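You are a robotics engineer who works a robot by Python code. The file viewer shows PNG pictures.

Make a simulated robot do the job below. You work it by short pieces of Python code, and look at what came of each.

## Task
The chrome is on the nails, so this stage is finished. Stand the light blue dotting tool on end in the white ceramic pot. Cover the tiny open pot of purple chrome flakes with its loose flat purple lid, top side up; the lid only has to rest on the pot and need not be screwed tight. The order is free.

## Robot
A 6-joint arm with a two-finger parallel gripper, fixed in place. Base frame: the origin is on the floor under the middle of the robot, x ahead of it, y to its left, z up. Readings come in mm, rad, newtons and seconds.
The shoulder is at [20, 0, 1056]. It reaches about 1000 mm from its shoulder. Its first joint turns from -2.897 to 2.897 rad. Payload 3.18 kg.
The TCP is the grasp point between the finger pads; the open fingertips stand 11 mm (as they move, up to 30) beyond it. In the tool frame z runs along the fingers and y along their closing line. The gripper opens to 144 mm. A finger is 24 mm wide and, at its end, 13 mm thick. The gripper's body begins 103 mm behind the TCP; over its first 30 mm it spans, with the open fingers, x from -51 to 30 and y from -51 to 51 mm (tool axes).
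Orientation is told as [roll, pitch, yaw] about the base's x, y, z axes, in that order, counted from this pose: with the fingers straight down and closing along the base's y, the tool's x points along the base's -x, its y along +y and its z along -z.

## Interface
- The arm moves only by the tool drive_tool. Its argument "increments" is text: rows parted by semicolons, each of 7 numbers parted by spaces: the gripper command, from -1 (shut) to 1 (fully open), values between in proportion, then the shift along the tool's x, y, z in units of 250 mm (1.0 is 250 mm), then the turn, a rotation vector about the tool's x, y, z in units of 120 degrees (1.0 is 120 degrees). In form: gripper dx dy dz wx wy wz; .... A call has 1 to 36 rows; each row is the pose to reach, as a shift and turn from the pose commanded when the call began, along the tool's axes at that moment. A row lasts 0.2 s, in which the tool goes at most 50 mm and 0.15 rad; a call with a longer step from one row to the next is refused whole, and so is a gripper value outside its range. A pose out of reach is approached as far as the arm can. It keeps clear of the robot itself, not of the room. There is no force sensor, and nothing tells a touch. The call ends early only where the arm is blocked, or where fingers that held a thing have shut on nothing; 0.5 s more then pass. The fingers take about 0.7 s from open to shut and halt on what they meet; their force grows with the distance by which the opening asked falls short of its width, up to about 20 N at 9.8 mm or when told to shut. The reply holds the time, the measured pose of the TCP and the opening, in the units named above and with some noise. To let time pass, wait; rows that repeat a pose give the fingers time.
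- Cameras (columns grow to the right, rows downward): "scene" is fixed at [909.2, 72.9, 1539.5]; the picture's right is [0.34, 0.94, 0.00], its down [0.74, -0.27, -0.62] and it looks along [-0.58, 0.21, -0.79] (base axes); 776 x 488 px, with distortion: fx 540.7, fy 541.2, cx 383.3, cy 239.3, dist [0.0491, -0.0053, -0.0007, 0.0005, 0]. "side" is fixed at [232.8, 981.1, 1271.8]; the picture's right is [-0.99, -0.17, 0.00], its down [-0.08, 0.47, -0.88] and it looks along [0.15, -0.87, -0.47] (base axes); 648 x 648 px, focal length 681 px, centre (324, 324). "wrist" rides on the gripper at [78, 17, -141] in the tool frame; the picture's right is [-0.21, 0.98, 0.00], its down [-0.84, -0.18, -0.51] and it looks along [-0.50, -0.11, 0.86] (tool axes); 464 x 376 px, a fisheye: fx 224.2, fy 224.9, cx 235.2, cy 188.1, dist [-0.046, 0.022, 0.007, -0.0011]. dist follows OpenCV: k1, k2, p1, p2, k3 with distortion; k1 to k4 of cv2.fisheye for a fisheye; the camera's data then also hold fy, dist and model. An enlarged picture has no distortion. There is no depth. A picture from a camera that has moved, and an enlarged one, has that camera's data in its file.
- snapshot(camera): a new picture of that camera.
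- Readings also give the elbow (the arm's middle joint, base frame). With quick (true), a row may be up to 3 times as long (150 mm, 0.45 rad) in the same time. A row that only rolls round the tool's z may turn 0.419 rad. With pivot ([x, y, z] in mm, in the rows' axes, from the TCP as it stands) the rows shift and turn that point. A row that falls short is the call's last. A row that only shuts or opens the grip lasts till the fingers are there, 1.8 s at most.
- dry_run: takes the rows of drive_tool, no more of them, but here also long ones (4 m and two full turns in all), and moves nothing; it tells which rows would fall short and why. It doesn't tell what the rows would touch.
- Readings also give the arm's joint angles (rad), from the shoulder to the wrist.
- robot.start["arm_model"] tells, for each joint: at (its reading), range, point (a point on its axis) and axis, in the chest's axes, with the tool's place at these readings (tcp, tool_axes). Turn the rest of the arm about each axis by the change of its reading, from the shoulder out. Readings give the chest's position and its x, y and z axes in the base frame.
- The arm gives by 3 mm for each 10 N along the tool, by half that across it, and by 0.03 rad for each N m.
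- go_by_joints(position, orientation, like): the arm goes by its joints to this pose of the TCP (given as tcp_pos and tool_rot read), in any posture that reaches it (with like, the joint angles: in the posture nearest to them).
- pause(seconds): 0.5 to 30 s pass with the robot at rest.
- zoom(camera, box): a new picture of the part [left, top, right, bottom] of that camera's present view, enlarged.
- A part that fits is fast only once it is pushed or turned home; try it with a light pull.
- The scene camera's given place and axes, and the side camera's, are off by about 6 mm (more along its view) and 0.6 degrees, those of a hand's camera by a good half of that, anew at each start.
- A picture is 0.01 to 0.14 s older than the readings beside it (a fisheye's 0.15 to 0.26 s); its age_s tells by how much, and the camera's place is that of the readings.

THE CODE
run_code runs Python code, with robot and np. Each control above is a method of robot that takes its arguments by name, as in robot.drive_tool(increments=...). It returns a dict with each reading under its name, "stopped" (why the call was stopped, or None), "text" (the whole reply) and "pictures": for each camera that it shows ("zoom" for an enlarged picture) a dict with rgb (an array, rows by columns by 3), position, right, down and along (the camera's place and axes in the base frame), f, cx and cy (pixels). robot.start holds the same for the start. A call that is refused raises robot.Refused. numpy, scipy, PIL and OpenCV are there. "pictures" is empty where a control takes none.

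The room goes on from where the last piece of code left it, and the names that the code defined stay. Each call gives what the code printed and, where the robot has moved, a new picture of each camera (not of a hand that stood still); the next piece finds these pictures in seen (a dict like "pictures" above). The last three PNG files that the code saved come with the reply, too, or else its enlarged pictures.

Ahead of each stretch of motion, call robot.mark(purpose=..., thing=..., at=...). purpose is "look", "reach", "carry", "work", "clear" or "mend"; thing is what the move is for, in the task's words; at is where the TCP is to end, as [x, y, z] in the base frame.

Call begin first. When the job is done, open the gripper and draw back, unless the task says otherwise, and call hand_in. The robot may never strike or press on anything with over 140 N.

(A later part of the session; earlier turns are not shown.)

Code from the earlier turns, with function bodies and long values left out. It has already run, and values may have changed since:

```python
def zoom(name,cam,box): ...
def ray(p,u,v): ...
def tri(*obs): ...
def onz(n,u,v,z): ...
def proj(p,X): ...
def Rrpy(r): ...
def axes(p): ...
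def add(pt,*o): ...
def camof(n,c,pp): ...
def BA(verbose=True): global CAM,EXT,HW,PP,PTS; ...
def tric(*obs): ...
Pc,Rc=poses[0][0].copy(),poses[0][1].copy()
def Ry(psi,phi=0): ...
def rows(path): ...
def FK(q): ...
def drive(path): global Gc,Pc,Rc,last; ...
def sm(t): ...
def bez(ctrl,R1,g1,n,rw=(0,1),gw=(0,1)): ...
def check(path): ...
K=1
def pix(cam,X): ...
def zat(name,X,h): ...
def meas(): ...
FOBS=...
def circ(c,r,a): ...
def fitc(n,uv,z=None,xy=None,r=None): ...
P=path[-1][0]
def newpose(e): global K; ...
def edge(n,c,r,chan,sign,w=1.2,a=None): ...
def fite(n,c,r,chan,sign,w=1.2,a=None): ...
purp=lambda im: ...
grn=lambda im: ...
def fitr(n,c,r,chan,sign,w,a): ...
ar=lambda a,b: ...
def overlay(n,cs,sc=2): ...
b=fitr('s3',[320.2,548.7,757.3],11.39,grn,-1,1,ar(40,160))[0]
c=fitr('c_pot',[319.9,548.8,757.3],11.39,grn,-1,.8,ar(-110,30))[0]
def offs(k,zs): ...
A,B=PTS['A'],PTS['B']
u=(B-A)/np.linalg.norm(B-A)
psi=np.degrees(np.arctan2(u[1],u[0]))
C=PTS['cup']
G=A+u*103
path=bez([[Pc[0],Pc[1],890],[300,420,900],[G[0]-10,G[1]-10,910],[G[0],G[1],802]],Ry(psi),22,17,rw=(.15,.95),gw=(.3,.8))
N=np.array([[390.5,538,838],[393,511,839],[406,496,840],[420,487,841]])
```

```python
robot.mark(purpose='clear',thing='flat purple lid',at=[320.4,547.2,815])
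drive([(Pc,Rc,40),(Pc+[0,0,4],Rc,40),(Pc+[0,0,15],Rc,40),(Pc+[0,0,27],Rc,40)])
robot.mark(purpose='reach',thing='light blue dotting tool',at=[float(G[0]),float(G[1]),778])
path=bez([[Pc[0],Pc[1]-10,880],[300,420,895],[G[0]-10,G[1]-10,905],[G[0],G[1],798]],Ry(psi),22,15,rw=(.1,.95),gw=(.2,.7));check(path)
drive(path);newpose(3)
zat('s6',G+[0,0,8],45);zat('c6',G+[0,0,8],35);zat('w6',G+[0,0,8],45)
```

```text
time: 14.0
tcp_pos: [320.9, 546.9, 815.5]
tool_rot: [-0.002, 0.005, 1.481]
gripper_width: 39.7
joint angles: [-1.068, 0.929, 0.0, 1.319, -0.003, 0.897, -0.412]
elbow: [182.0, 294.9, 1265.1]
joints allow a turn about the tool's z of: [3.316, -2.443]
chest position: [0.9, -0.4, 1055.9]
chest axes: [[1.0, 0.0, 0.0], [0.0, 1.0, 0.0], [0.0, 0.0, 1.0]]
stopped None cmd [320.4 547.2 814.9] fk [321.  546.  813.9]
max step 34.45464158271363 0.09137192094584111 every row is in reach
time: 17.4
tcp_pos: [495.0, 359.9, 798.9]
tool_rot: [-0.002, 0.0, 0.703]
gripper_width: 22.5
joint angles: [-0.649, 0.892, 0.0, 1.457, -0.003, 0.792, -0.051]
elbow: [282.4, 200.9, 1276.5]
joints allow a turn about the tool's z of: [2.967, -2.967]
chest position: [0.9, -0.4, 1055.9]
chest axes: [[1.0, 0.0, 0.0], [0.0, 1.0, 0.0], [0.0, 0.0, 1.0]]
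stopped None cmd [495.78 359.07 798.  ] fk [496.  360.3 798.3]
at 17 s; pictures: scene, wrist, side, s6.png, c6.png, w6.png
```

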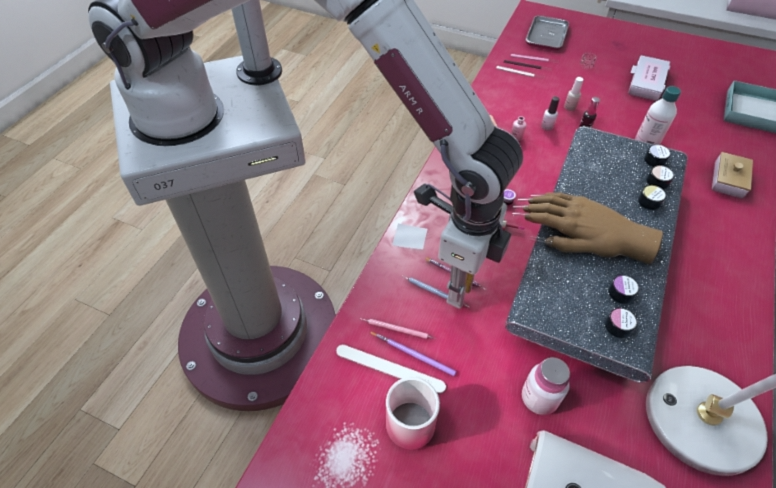

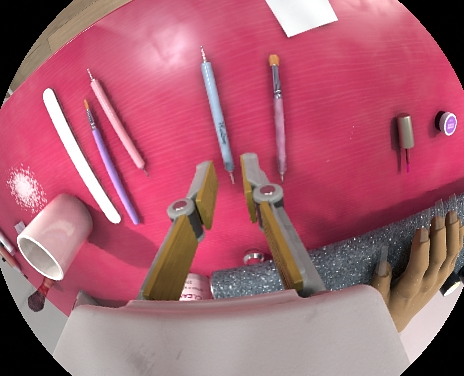

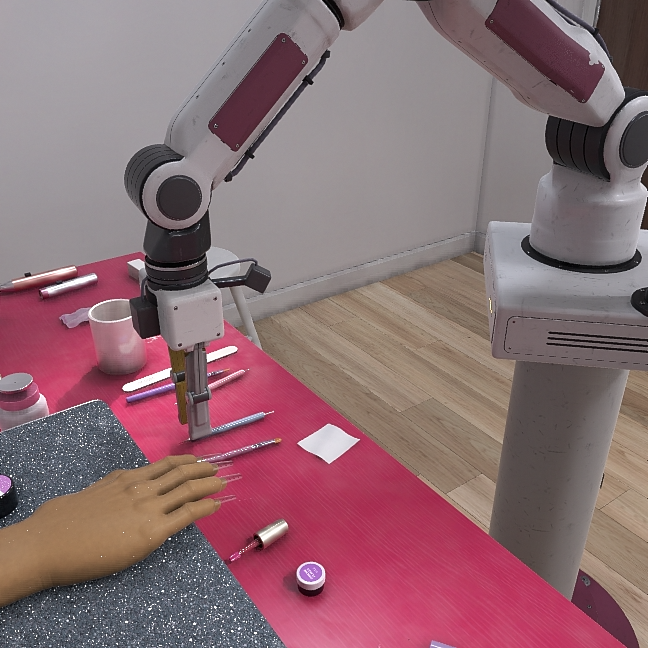

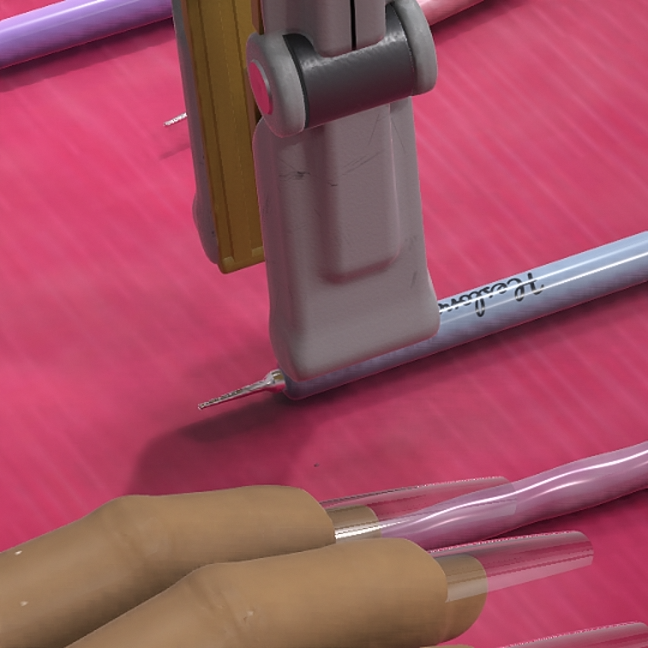

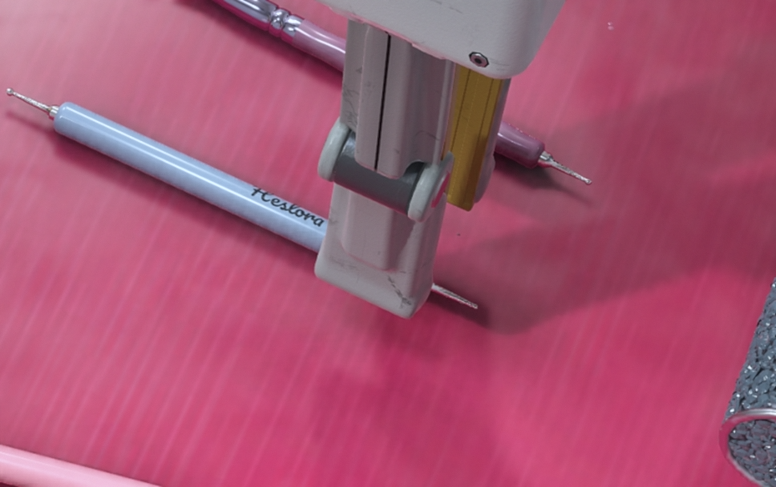

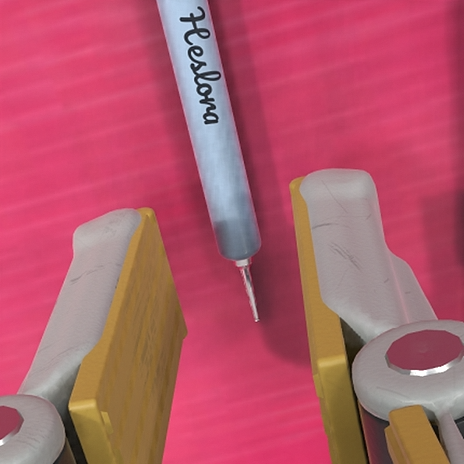

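```python
zat('s6lid',[320.2,548.8,760],30);zat('w6A',A,30);zat('w6cup',C,45)
add('B',('w6',256.5,320),('s6',200,407),('c6',475.5,307));add('A',('c6',10,92))
FOBS+=[('w6',1,-1,152,207),('w6',-1,-1,186,333),('w6',1,1,289,180),('s6',-1,-1,226,274),('c6',-1,1,467,211)]
FOBS+=[('w2',1,-1,120,165),('w2',-1,-1,163,318),('w2',1,1,316,126),('s2',-1,-1,216,417),('s2',-1,1,412,455),('c2',1,1,329,238)]
add('lid2',('s2',331.5,348.6),('w2',235.9,238.8));add('lid3',('s3',334.2,262.3),('w3',235.9,264.2))
FOBS+=[('w3',1,-1,113,185),('w3',-1,-1,159,347),('w3',1,1,320,144),('s3',-1,-1,168,362),('s3',1,-1,240,181),('s3',-1,1,433,423),('c3',1,1,333,190)]
BA(False)
for n in ('w6',):
    p=camof(n,CAM,PP);o,d=ray(p,192,152);o2,d2=ray(p,237,142);print('dia',np.linalg.norm((o+d*(753.6-o[2])/d[2])-(o+d2*(753.6-o[2])/d2[2])))
P,R=PP[K];print('A,B in tool',R.T@(PTS['A']-P),R.T@(PTS['B']-P),P,Pc)
```

```text
Traceback (most recent call last):
  File "code21", line 2, in <module>
    zat('s6lid',[320.2,548.8,760],30);zat('w6A',A,30);zat('w6cup',C,45)
                                                      ~~~^^^^^^^^^^^^^^
  File "code9", line 19, in zat
    p=robot.zoom(camera=cam,box=[int(u-h),int(v-h),int(u-h)+2*h,int(v-h)+2*h])['pictures']['zoom'];Z[name]=p;shot[name]=K;Image.fromarray(p['rgb']).save(name+'.png')
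      ~~~~~~~~~~^^^^^^^^^^^^^^^^^^^^^^^^^^^^^^^^^^^^^^^^^^^^^^^^^^^^^^^^^^^^^^
Refused: -3 is not a number from 0 to 464
at 17 s; pictures: s6lid.png, w6A.png
```

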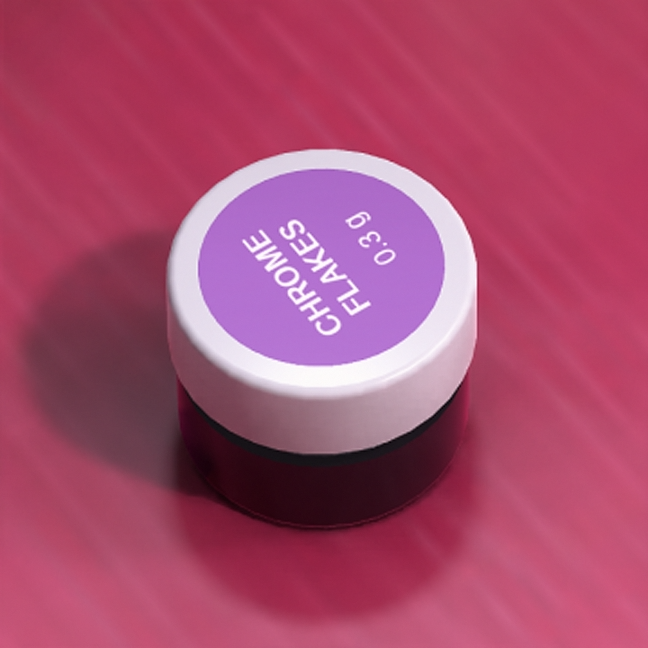

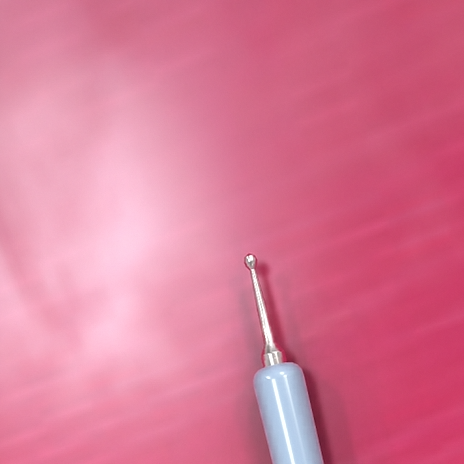

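```python
add('B',('w6',256.5,320),('s6',200,407),('c6',475.5,307));add('A',('c6',10,92),('w6A',250.5,260.5))
FOBS+=[('w6',1,-1,152,207),('w6',-1,-1,186,333),('w6',1,1,289,180),('s6',-1,-1,226,274),('c6',-1,1,467,211)]
FOBS+=[('w2',1,-1,120,165),('w2',-1,-1,163,318),('w2',1,1,316,126),('s2',-1,-1,216,417),('s2',-1,1,412,455),('c2',1,1,329,238)]
add('lid2',('s2',331.5,348.6),('w2',235.9,238.8));add('lid3',('s3',334.2,262.3),('w3',235.9,264.2))
FOBS+=[('w3',1,-1,113,185),('w3',-1,-1,159,347),('w3',1,1,320,144),('s3',-1,-1,168,362),('s3',1,-1,240,181),('s3',-1,1,433,423),('c3',1,1,333,190)]
BA(False)
for n in ('w6',):
    p=camof(n,CAM,PP);o,d=ray(p,192,152);o2,d2=ray(p,237,142);print('dia',np.linalg.norm((o+d*(753.6-o[2])/d[2])-(o+d2*(753.6-o[2])/d2[2])))
P,R=PP[K];print('A,B in tool',R.T@(PTS['A']-P),R.T@(PTS['B']-P),P,Pc)
```

```text
cost 49.44678796330053 ext [ 9.7 29.2 28.5 28.5] dw [ 1.6  0.7 -0.6  0.5] hw 12.05642986719549
[[ 2.4284 -3.0307 -1.6101  0.0105  0.0027 -0.0012]
 [-5.3696  6.2538 -9.3147 -0.002   0.0037 -0.0059]
 [ 0.38    4.4954  2.9349  0.      0.0042 -0.003 ]]
[[ 0.3454 -0.2385  0.121   0.0009 -0.0014  0.0028]
 [-0.3187 -0.1633 -0.1871 -0.0012  0.0014 -0.0053]
 [ 0.0577  0.4017 -0.3161  0.0001 -0.0003 -0.0002]
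 [-0.1212  0.0632  0.1315 -0.0001 -0.0002 -0.0007]
 [-0.      0.      0.     -0.      0.     -0.    ]
 [ 0.      0.      0.      0.      0.     -0.    ]
 [ 0.0828 -0.1134  0.4213 -0.0001 -0.0001  0.0026]]
A [417.  292.3 753.5] [0.3 0.3 1. ]
B [513.2 373.2 753.4] [0.4 0.3 1. ]
cup [658.9 208.5 833.6] [0.7 0.6 1.1]
lid [268.4 381.6 756.9] [0.3 0.3 1. ]
lid2 [267.7 381.7 757. ] [0.3 0.4 1. ]
lid3 [319.6 549.3 776.7] [0.4 0.4 1. ]
pinkB [547.5 298.3 753.4] [0.4 0.4 1. ]
pot [320.  548.2 762.4] [0.4 0.4 1. ]
dia 8.126488442464012
A,B in tool [103.95881962  -0.47316024  45.38806637] [-21.80887746  -1.18799404  45.46703618] [495.75929833 360.0828552  798.88019299] [495.7818382  359.07153717 798.        ]
at 17 s; pictures: none, as the robot has not moved
```

```python
T=Pc+Rc@[0.7,-1.0,21.1]
robot.mark(purpose='reach',thing='light blue dotting tool',at=[float(v) for v in T])
path=bez([T+[0,0,13],T],Rc,15,5,gw=(.2,.8))
path+=[(T,Rc,0)]
drive(path);newpose(4)
zat('s7',G+[0,0,4],40);zat('c7',G+[0,0,4],30);zat('w7',G+[0,0,0],40)
```

```text
time: 19.3
tcp_pos: [494.7, 357.0, 776.9]
tool_rot: [-0.002, 0.0, 0.703]
gripper_width: 8.2
joint angles: [-0.646, 0.923, 0.0, 1.463, -0.003, 0.754, -0.054]
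elbow: [289.2, 202.0, 1263.1]
joints allow a turn about the tool's z of: [2.967, -2.967]
chest position: [0.9, -0.4, 1055.9]
chest axes: [[1.0, 0.0, 0.0], [0.0, 1.0, 0.0], [0.0, 0.0, 1.0]]
stopped None cmd [495.89 357.86 776.9 ] fk [496.2 358.3 778.2]
at 19 s; pictures: scene, wrist, side, s7.png, c7.png, w7.png
```

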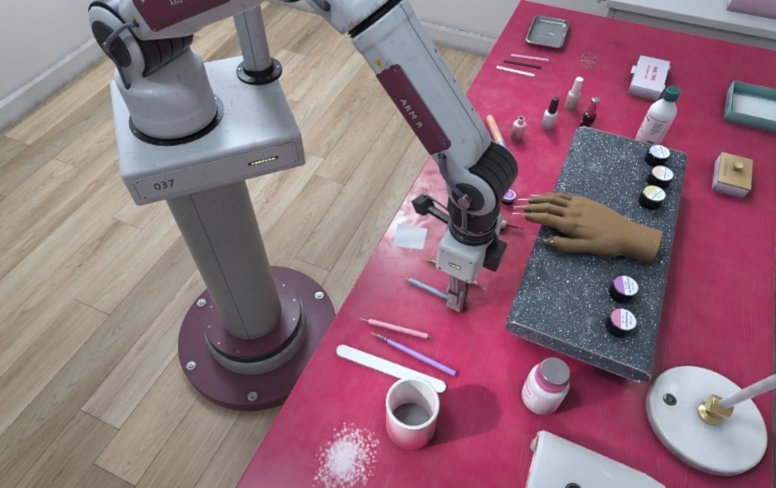

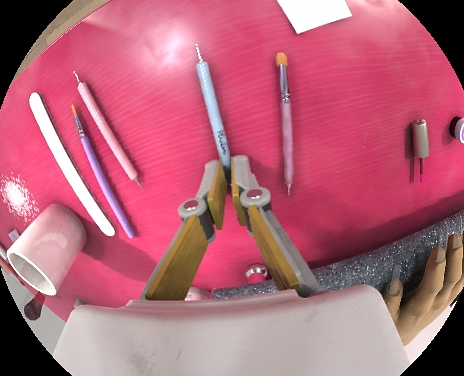

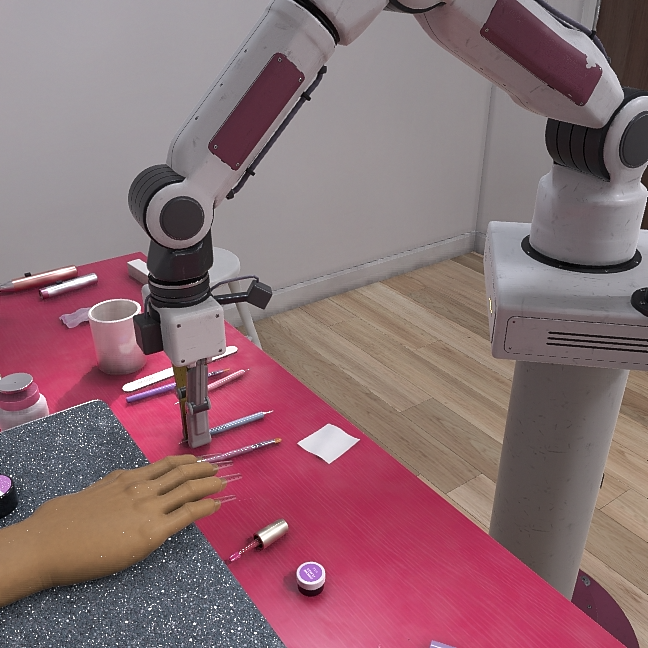

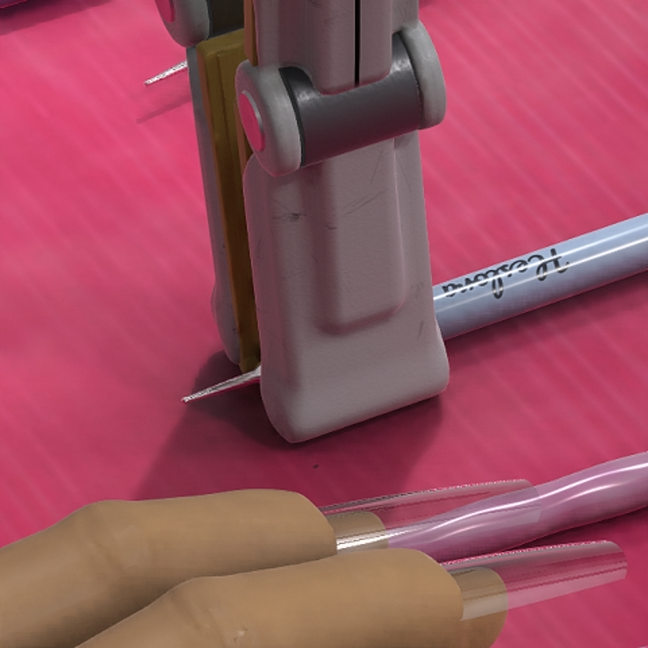

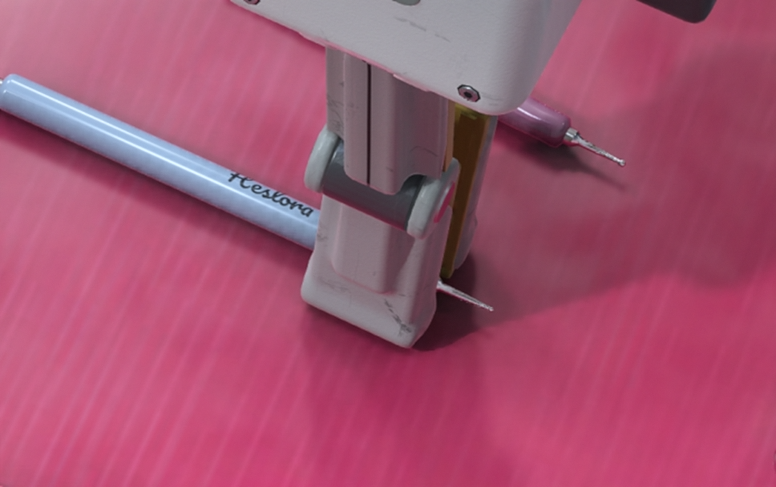

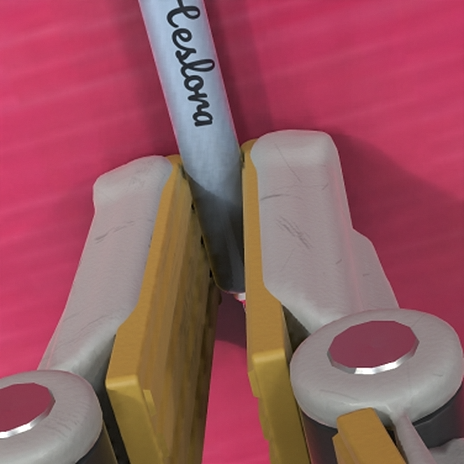

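```python
print('rim',fite('c_cup',[658.9,208.7,833.6],31,grn,1,1.2),fite('s_cup',[658.9,208.7,833.6],31,grn,1,2))
print('floor',fite('c_cup',[658.9,208.7,754],31,lambda im:im[...,0],1,1.5,ar(90,215)))
Al=np.array([103.3,0,24.5]);C=PTS['cup'];S=np.array([20,0,0])
azc=np.degrees(np.arctan2(C[1],C[0]-20));er=np.array([np.cos(np.radians(azc)),np.sin(np.radians(azc)),0])
Rf=Ry(azc,73);H=np.array([C[0],C[1],846])-Rf@Al
az0=np.degrees(np.arctan2(Pc[1],Pc[0]-20));r0=np.hypot(Pc[0]-20,Pc[1]);r1=np.hypot(H[0]-20,H[1]);n=22;path=[]
for k in range(1,n+1):
    t=k/n;s=sm((t-.1)/.85);az=az0+(azc-az0)*s;r=r0+(r1-r0)*sm((t-.2)/.75)
    z=Pc[2]+(H[2]+22-Pc[2])*sm(t/.68)-22*sm((t-.74)/.26);phi=73*sm((t-.08)/.8)
    path.append((np.array([20+r*np.cos(np.radians(az)),r*np.sin(np.radians(az)),z]),Ry(az+(psi-az0)*(1-sm((t-.08)/.25)),phi),0))
check(path)
for P,R,g in path: a=P+R@Al;print(P.round(),a.round(),np.linalg.norm(a[:2]-C[:2]).round())
```

```text
rim (array([658.6304458 , 208.68275166, 833.6       ]), np.float64(31.02579307060992), array([391.53835504, 191.75768095]), np.float64(0.024961624137292304)) (array([658.95367606, 207.14705847, 833.6       ]), np.float64(30.952271443728513), array([301.20398046, 159.12175129]), np.float64(0.06157098373529735))
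floor (array([659.10124973, 208.24362066, 754.        ]), np.float64(30.97982129290067), array([380.00485994, 298.25766   ]), np.float64(0.012975585744495532))
max step 24.789298875678647 0.11154818856746604 every row is in reach
[496. 358. 779.] [417. 291. 755.] 256.0
[496. 358. 787.] [417. 291. 762.] 256.0
[497. 357. 797.] [417. 291. 771.] 255.0
[499. 354. 812.] [419. 290. 781.] 253.0
[503. 348. 828.] [423. 288. 792.] 249.0
[510. 342. 847.] [431. 286. 803.] 241.0
[519. 335. 866.] [442. 283. 815.] 229.0
[530. 326. 886.] [456. 279. 826.] 215.0
[542. 317. 905.] [473. 275. 836.] 197.0
[556. 307. 923.] [492. 271. 846.] 178.0
[570. 297. 940.] [513. 266. 856.] 157.0
[584. 285. 954.] [535. 260. 863.] 134.0
[598. 274. 965.] [557. 254. 869.] 112.0
[612. 262. 972.] [579. 247. 872.] 89.0
[625. 251. 974.] [599. 240. 871.] 67.0
[636. 240. 974.] [618. 233. 870.] 48.0
[646. 230. 973.] [633. 226. 868.] 31.0
[654. 222. 969.] [646. 219. 863.] 17.0
[660. 216. 964.] [654. 214. 858.] 7.0
[664. 212. 958.] [658. 210. 852.] 2.0
[665. 211. 954.] [659. 209. 848.] 0.0
[665. 211. 952.] [659. 209. 846.] 0.0
at 19 s; pictures: scene, wrist, side
```

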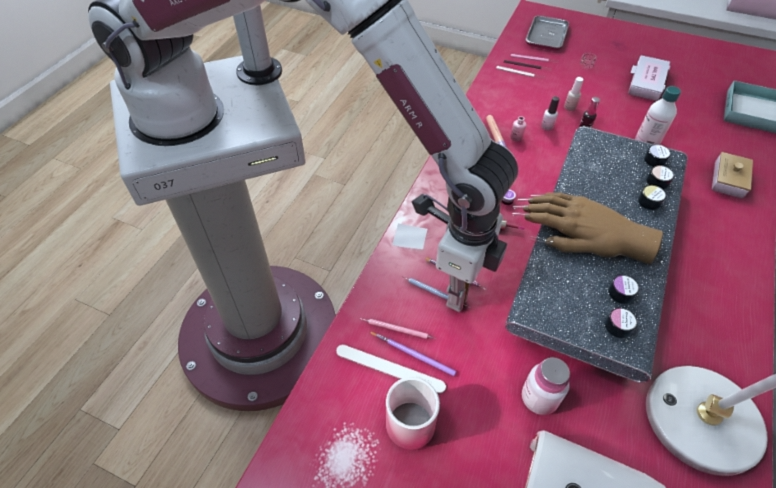

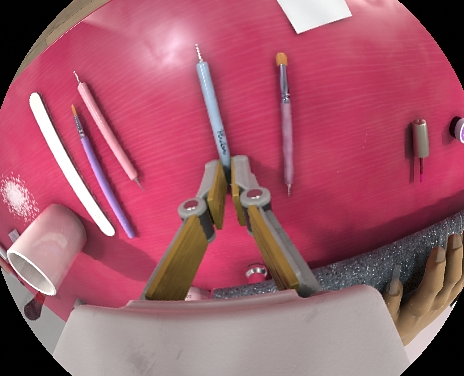

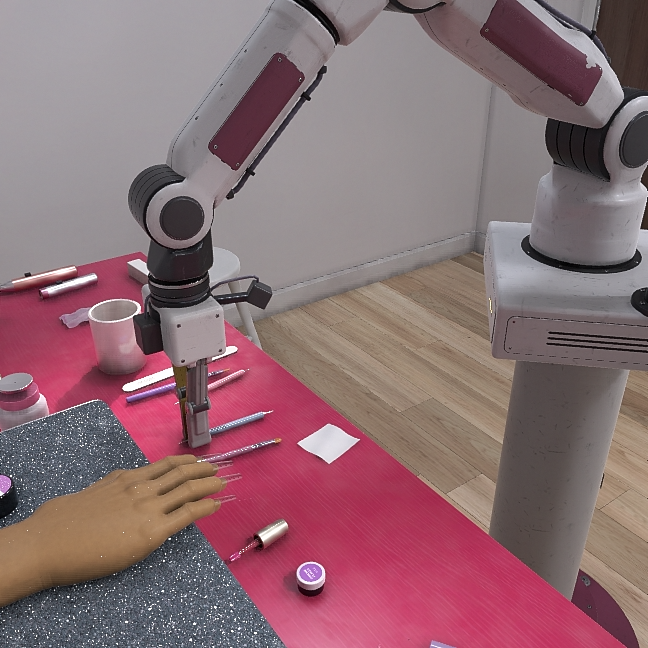

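```python
F=np.array([C[0],C[1],755.5])-Rf@Al
robot.mark(purpose='carry',thing='light blue dotting tool',at=[float(v) for v in F])
drive(path);newpose(4)
zat('s8',C+[0,0,60],70);zat('c8',C+[0,0,60],60);zat('w8',C+[0,0,20],40)
```

```text
time: 24.1
tcp_pos: [664.7, 210.6, 952.1]
tool_rot: [-0.003, -1.274, 0.32]
gripper_width: 8.2
joint angles: [-0.314, 0.686, 0.0, 2.124, -0.003, -0.941, 0.0]
elbow: [283.1, 83.8, 1336.3]
joints allow a turn about the tool's z of: [2.967, -2.967]
chest position: [0.9, -0.4, 1055.9]
chest axes: [[1.0, 0.0, 0.0], [0.0, 1.0, 0.0], [0.0, 0.0, 1.0]]
stopped None cmd [665.34 210.61 951.95] fk [665.5 210.3 952.3]
at 24 s; pictures: scene, wrist, side, s8.png, c8.png, w8.png
```

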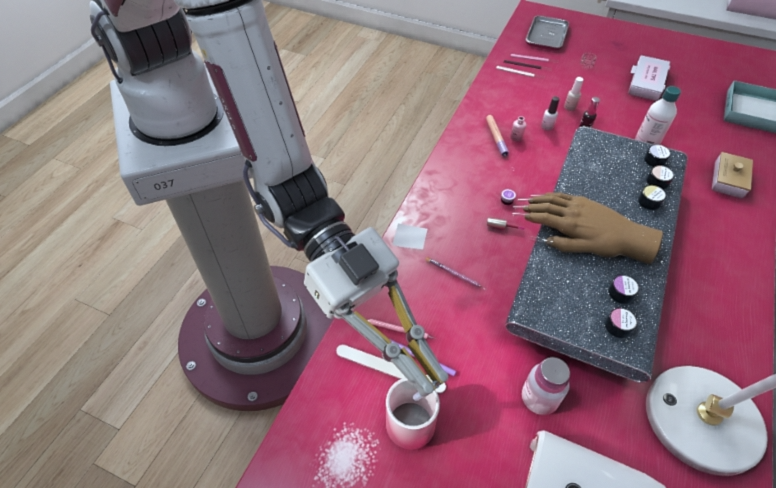

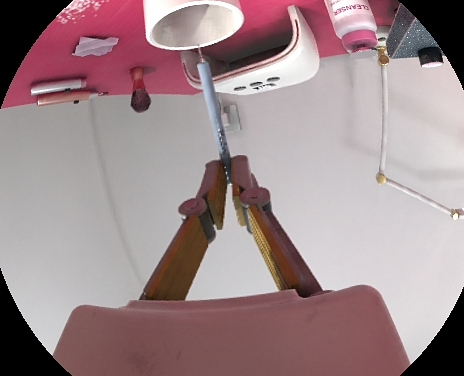

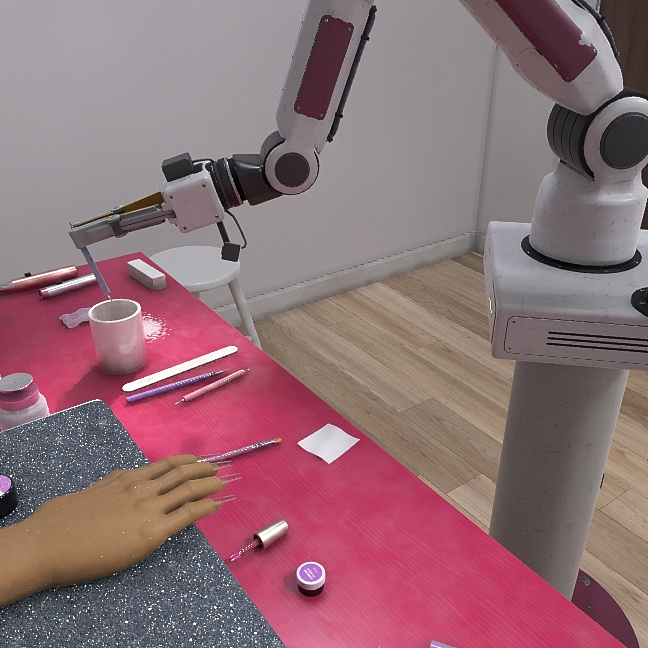

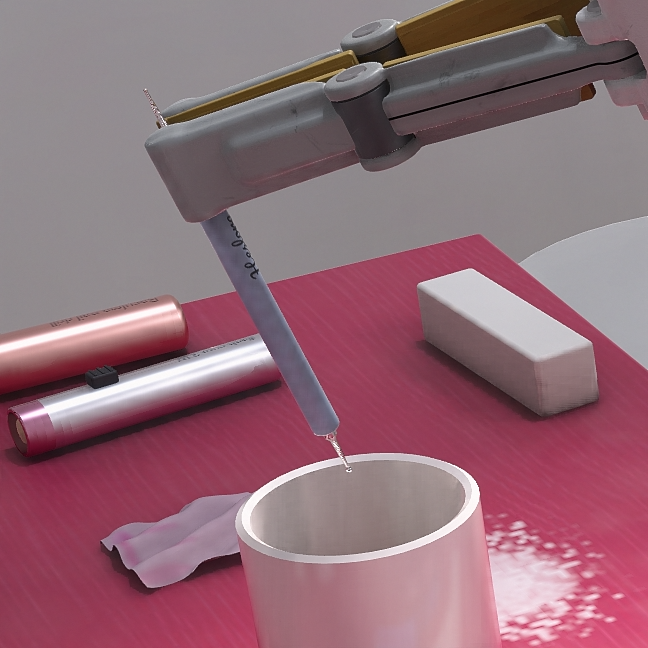

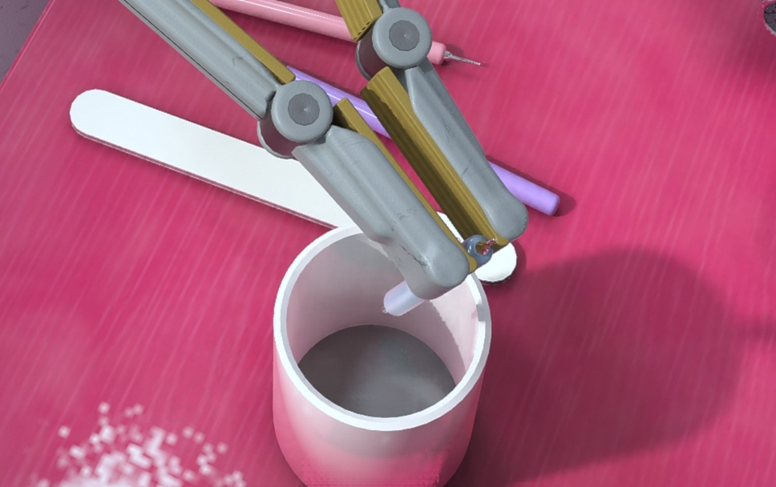

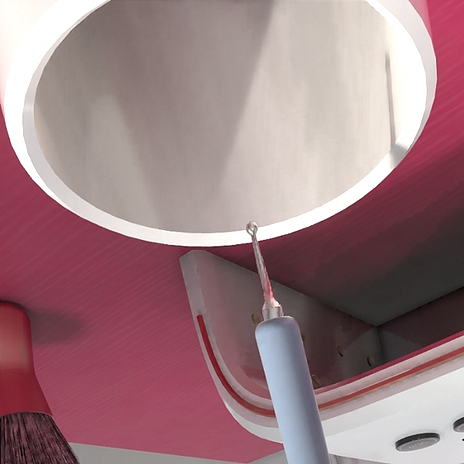

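```python
a=tric(('s8',349,469),('w8',251.5,228),('c8',384,312));bb=tric(('s8',146,91),('c8',493,241));print(a,bb)
d=bb[0]-a[0];print(np.linalg.norm(d),np.degrees(np.arccos(d[2]/np.linalg.norm(d))),np.degrees(np.arctan2(d[1],d[0])))
print(tric(('s8',*fite('s8',[658.9,207.2,833.6],31,grn,1,1.5)[2]),('c8',*fite('c8',[658.6,208.7,833.6],31,grn,1,1.2)[2]),('w8',*fite('w8',[658.9,208.5,833.6],31,grn,1,2)[2])))
```

```text
(array([659.73, 208.2 , 846.16]), [0.59, 0.57, 0.39]) (array([694.72, 220.08, 966.52]), [0.27, 0.27])
125.90458331609697 17.067037032007825 18.75366403520716
(array([658.68, 207.24, 833.36]), [0.37, 1.49, 1.53])
at 24 s; pictures: none, as the robot has not moved
```

```python
drive(bez([Pc+er*0.4+[0,0,-91.5]],Rc,0,8));newpose(4)
zat('s9',C+[10,0,0],55);zat('c9',C+[0,0,-10],45);zat('w9',C+[20,5,10],50)
```

```text
time: 26.0
tcp_pos: [665.7, 209.8, 861.6]
tool_rot: [-0.003, -1.274, 0.32]
gripper_width: 8.2
joint angles: [-0.314, 0.916, 0.0, 2.07, -0.003, -1.117, 0.0]
elbow: [340.0, 104.6, 1266.6]
joints allow a turn about the tool's z of: [2.967, -2.967]
chest position: [0.9, -0.4, 1055.9]
chest axes: [[1.0, 0.0, 0.0], [0.0, 1.0, 0.0], [0.0, 0.0, 1.0]]
stopped None cmd [665.72 210.73 860.45] fk [666.2 210.6 860.6]
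at 26 s; pictures: scene, wrist, side, s9.png, c9.png, w9.png
```

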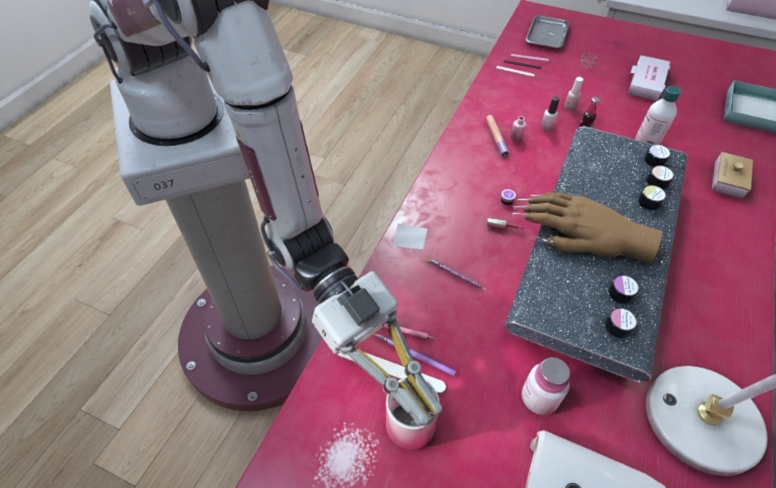

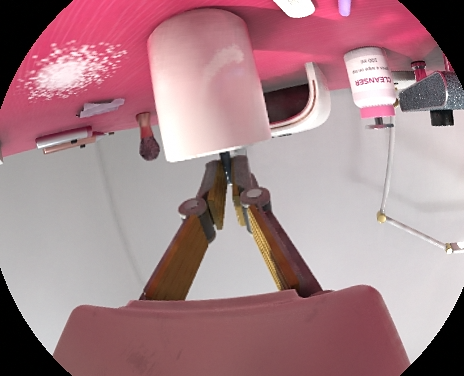

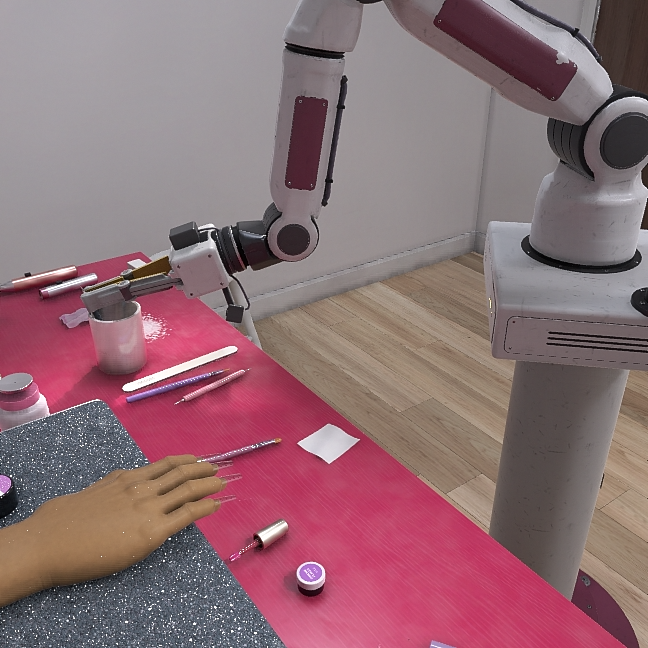

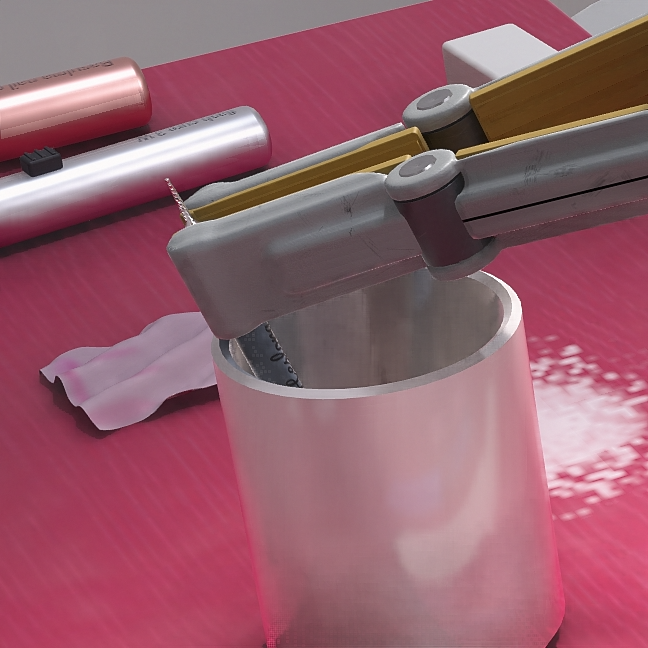

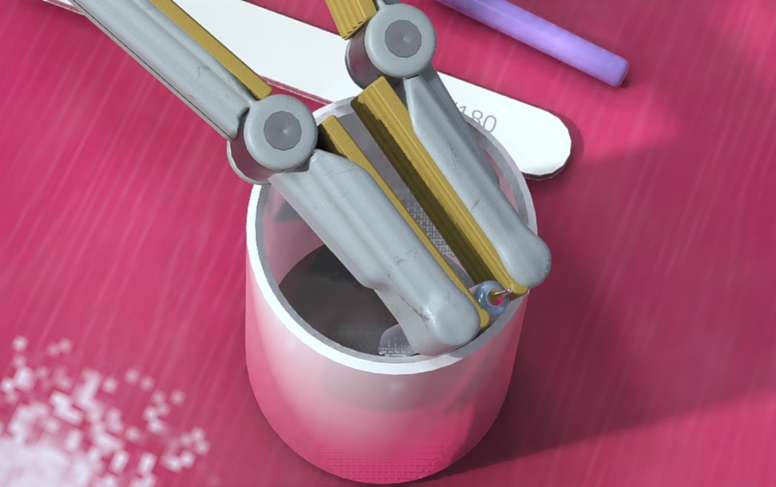

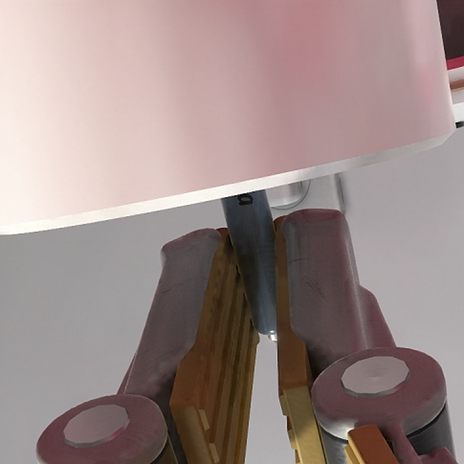

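```python
E=Pc-er*65+[0,0,100]
robot.mark(purpose='clear',thing='light blue dotting tool',at=[float(v) for v in E])
Gc=30
path=[(Pc,Rc,30)]+bez([Pc-er*35+[0,0,18],E],Rc,70,8,gw=(.2,.9));check(path)
drive(path);newpose(4)
zat('s10',C+[10,0,-15],60);zat('c10',C+[0,0,-10],45);zat('s10lid',[320.2,548.8,760],30)
```

```text
max step 22.31980698027987 0.0 every row is in reach
time: 28.7
tcp_pos: [603.4, 190.6, 960.0]
tool_rot: [-0.003, -1.271, 0.319]
gripper_width: 68.4
joint angles: [-0.316, 0.599, 0.0, 2.334, 0.0, -1.061, 0.0]
elbow: [259.9, 81.3, 1358.2]
joints allow a turn about the tool's z of: [2.967, -2.967]
chest position: [0.9, -0.4, 1055.9]
chest axes: [[1.0, 0.0, 0.0], [0.0, 1.0, 0.0], [0.0, 0.0, 1.0]]
stopped None cmd [603.93 190.57 960.45] fk [604.2 191.  959.1]
at 29 s; pictures: scene, wrist, side, s10.png, c10.png, s10lid.png
```

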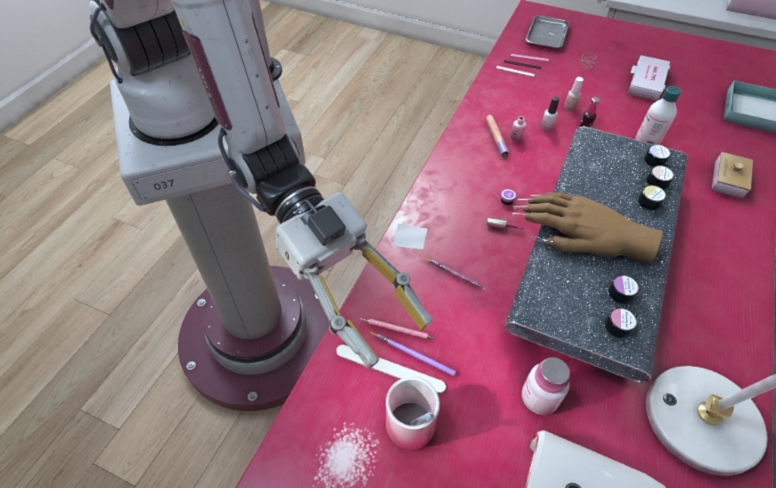

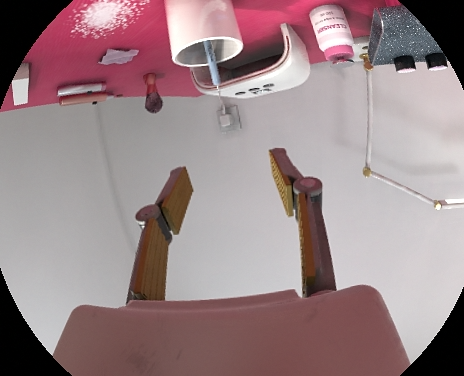

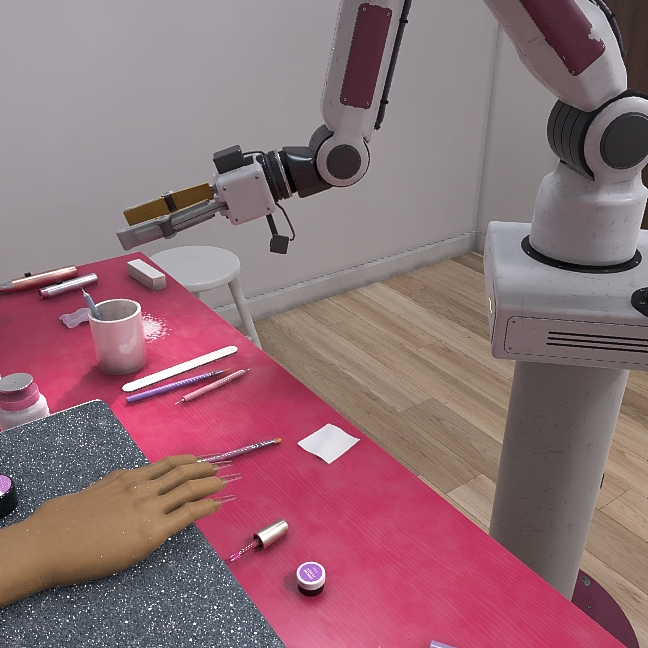

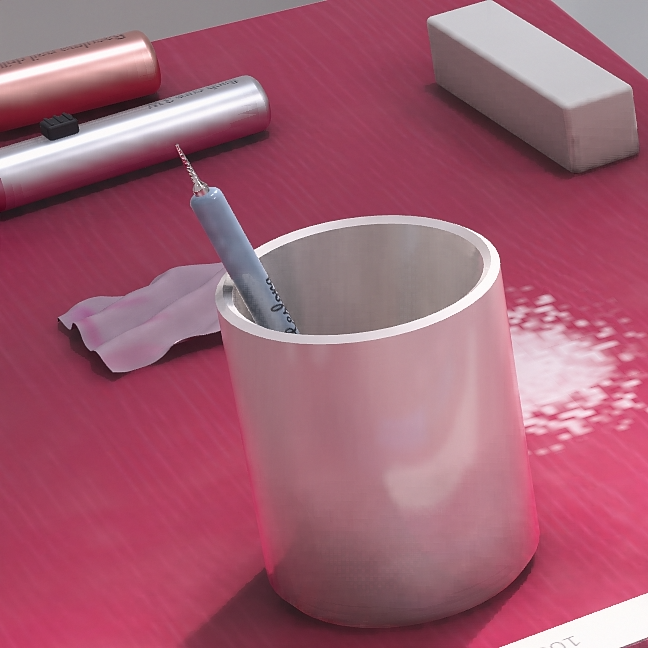

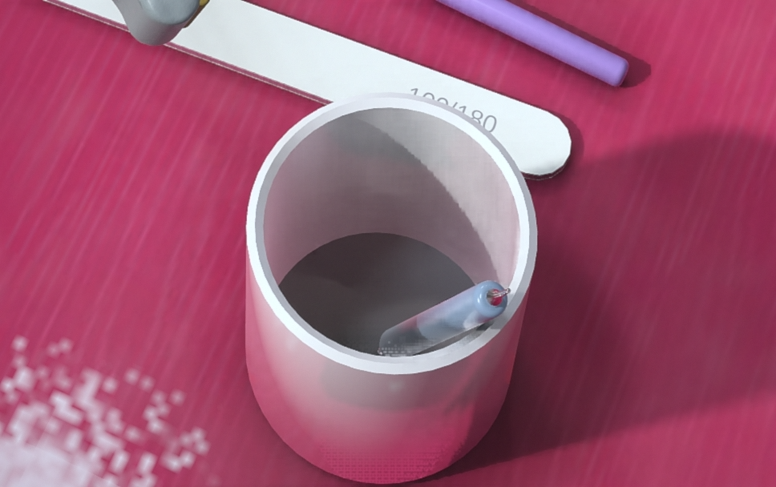

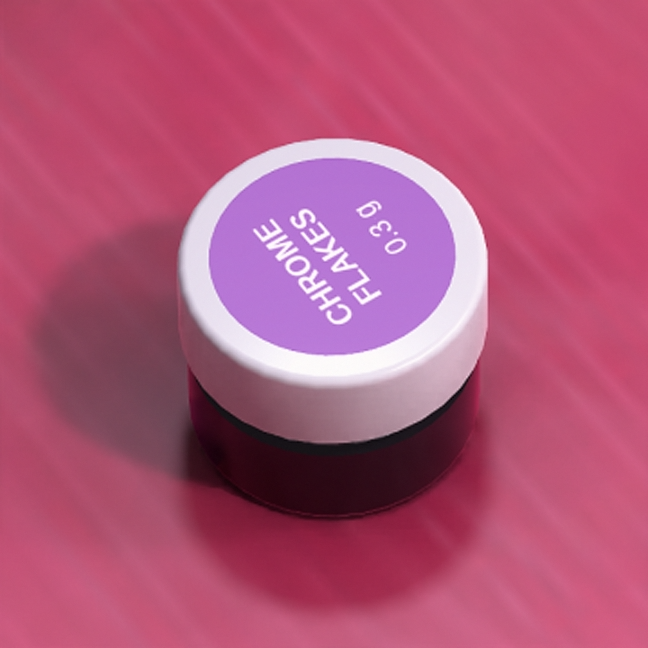

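Request:
hand_in()

```text
Handed in.
```

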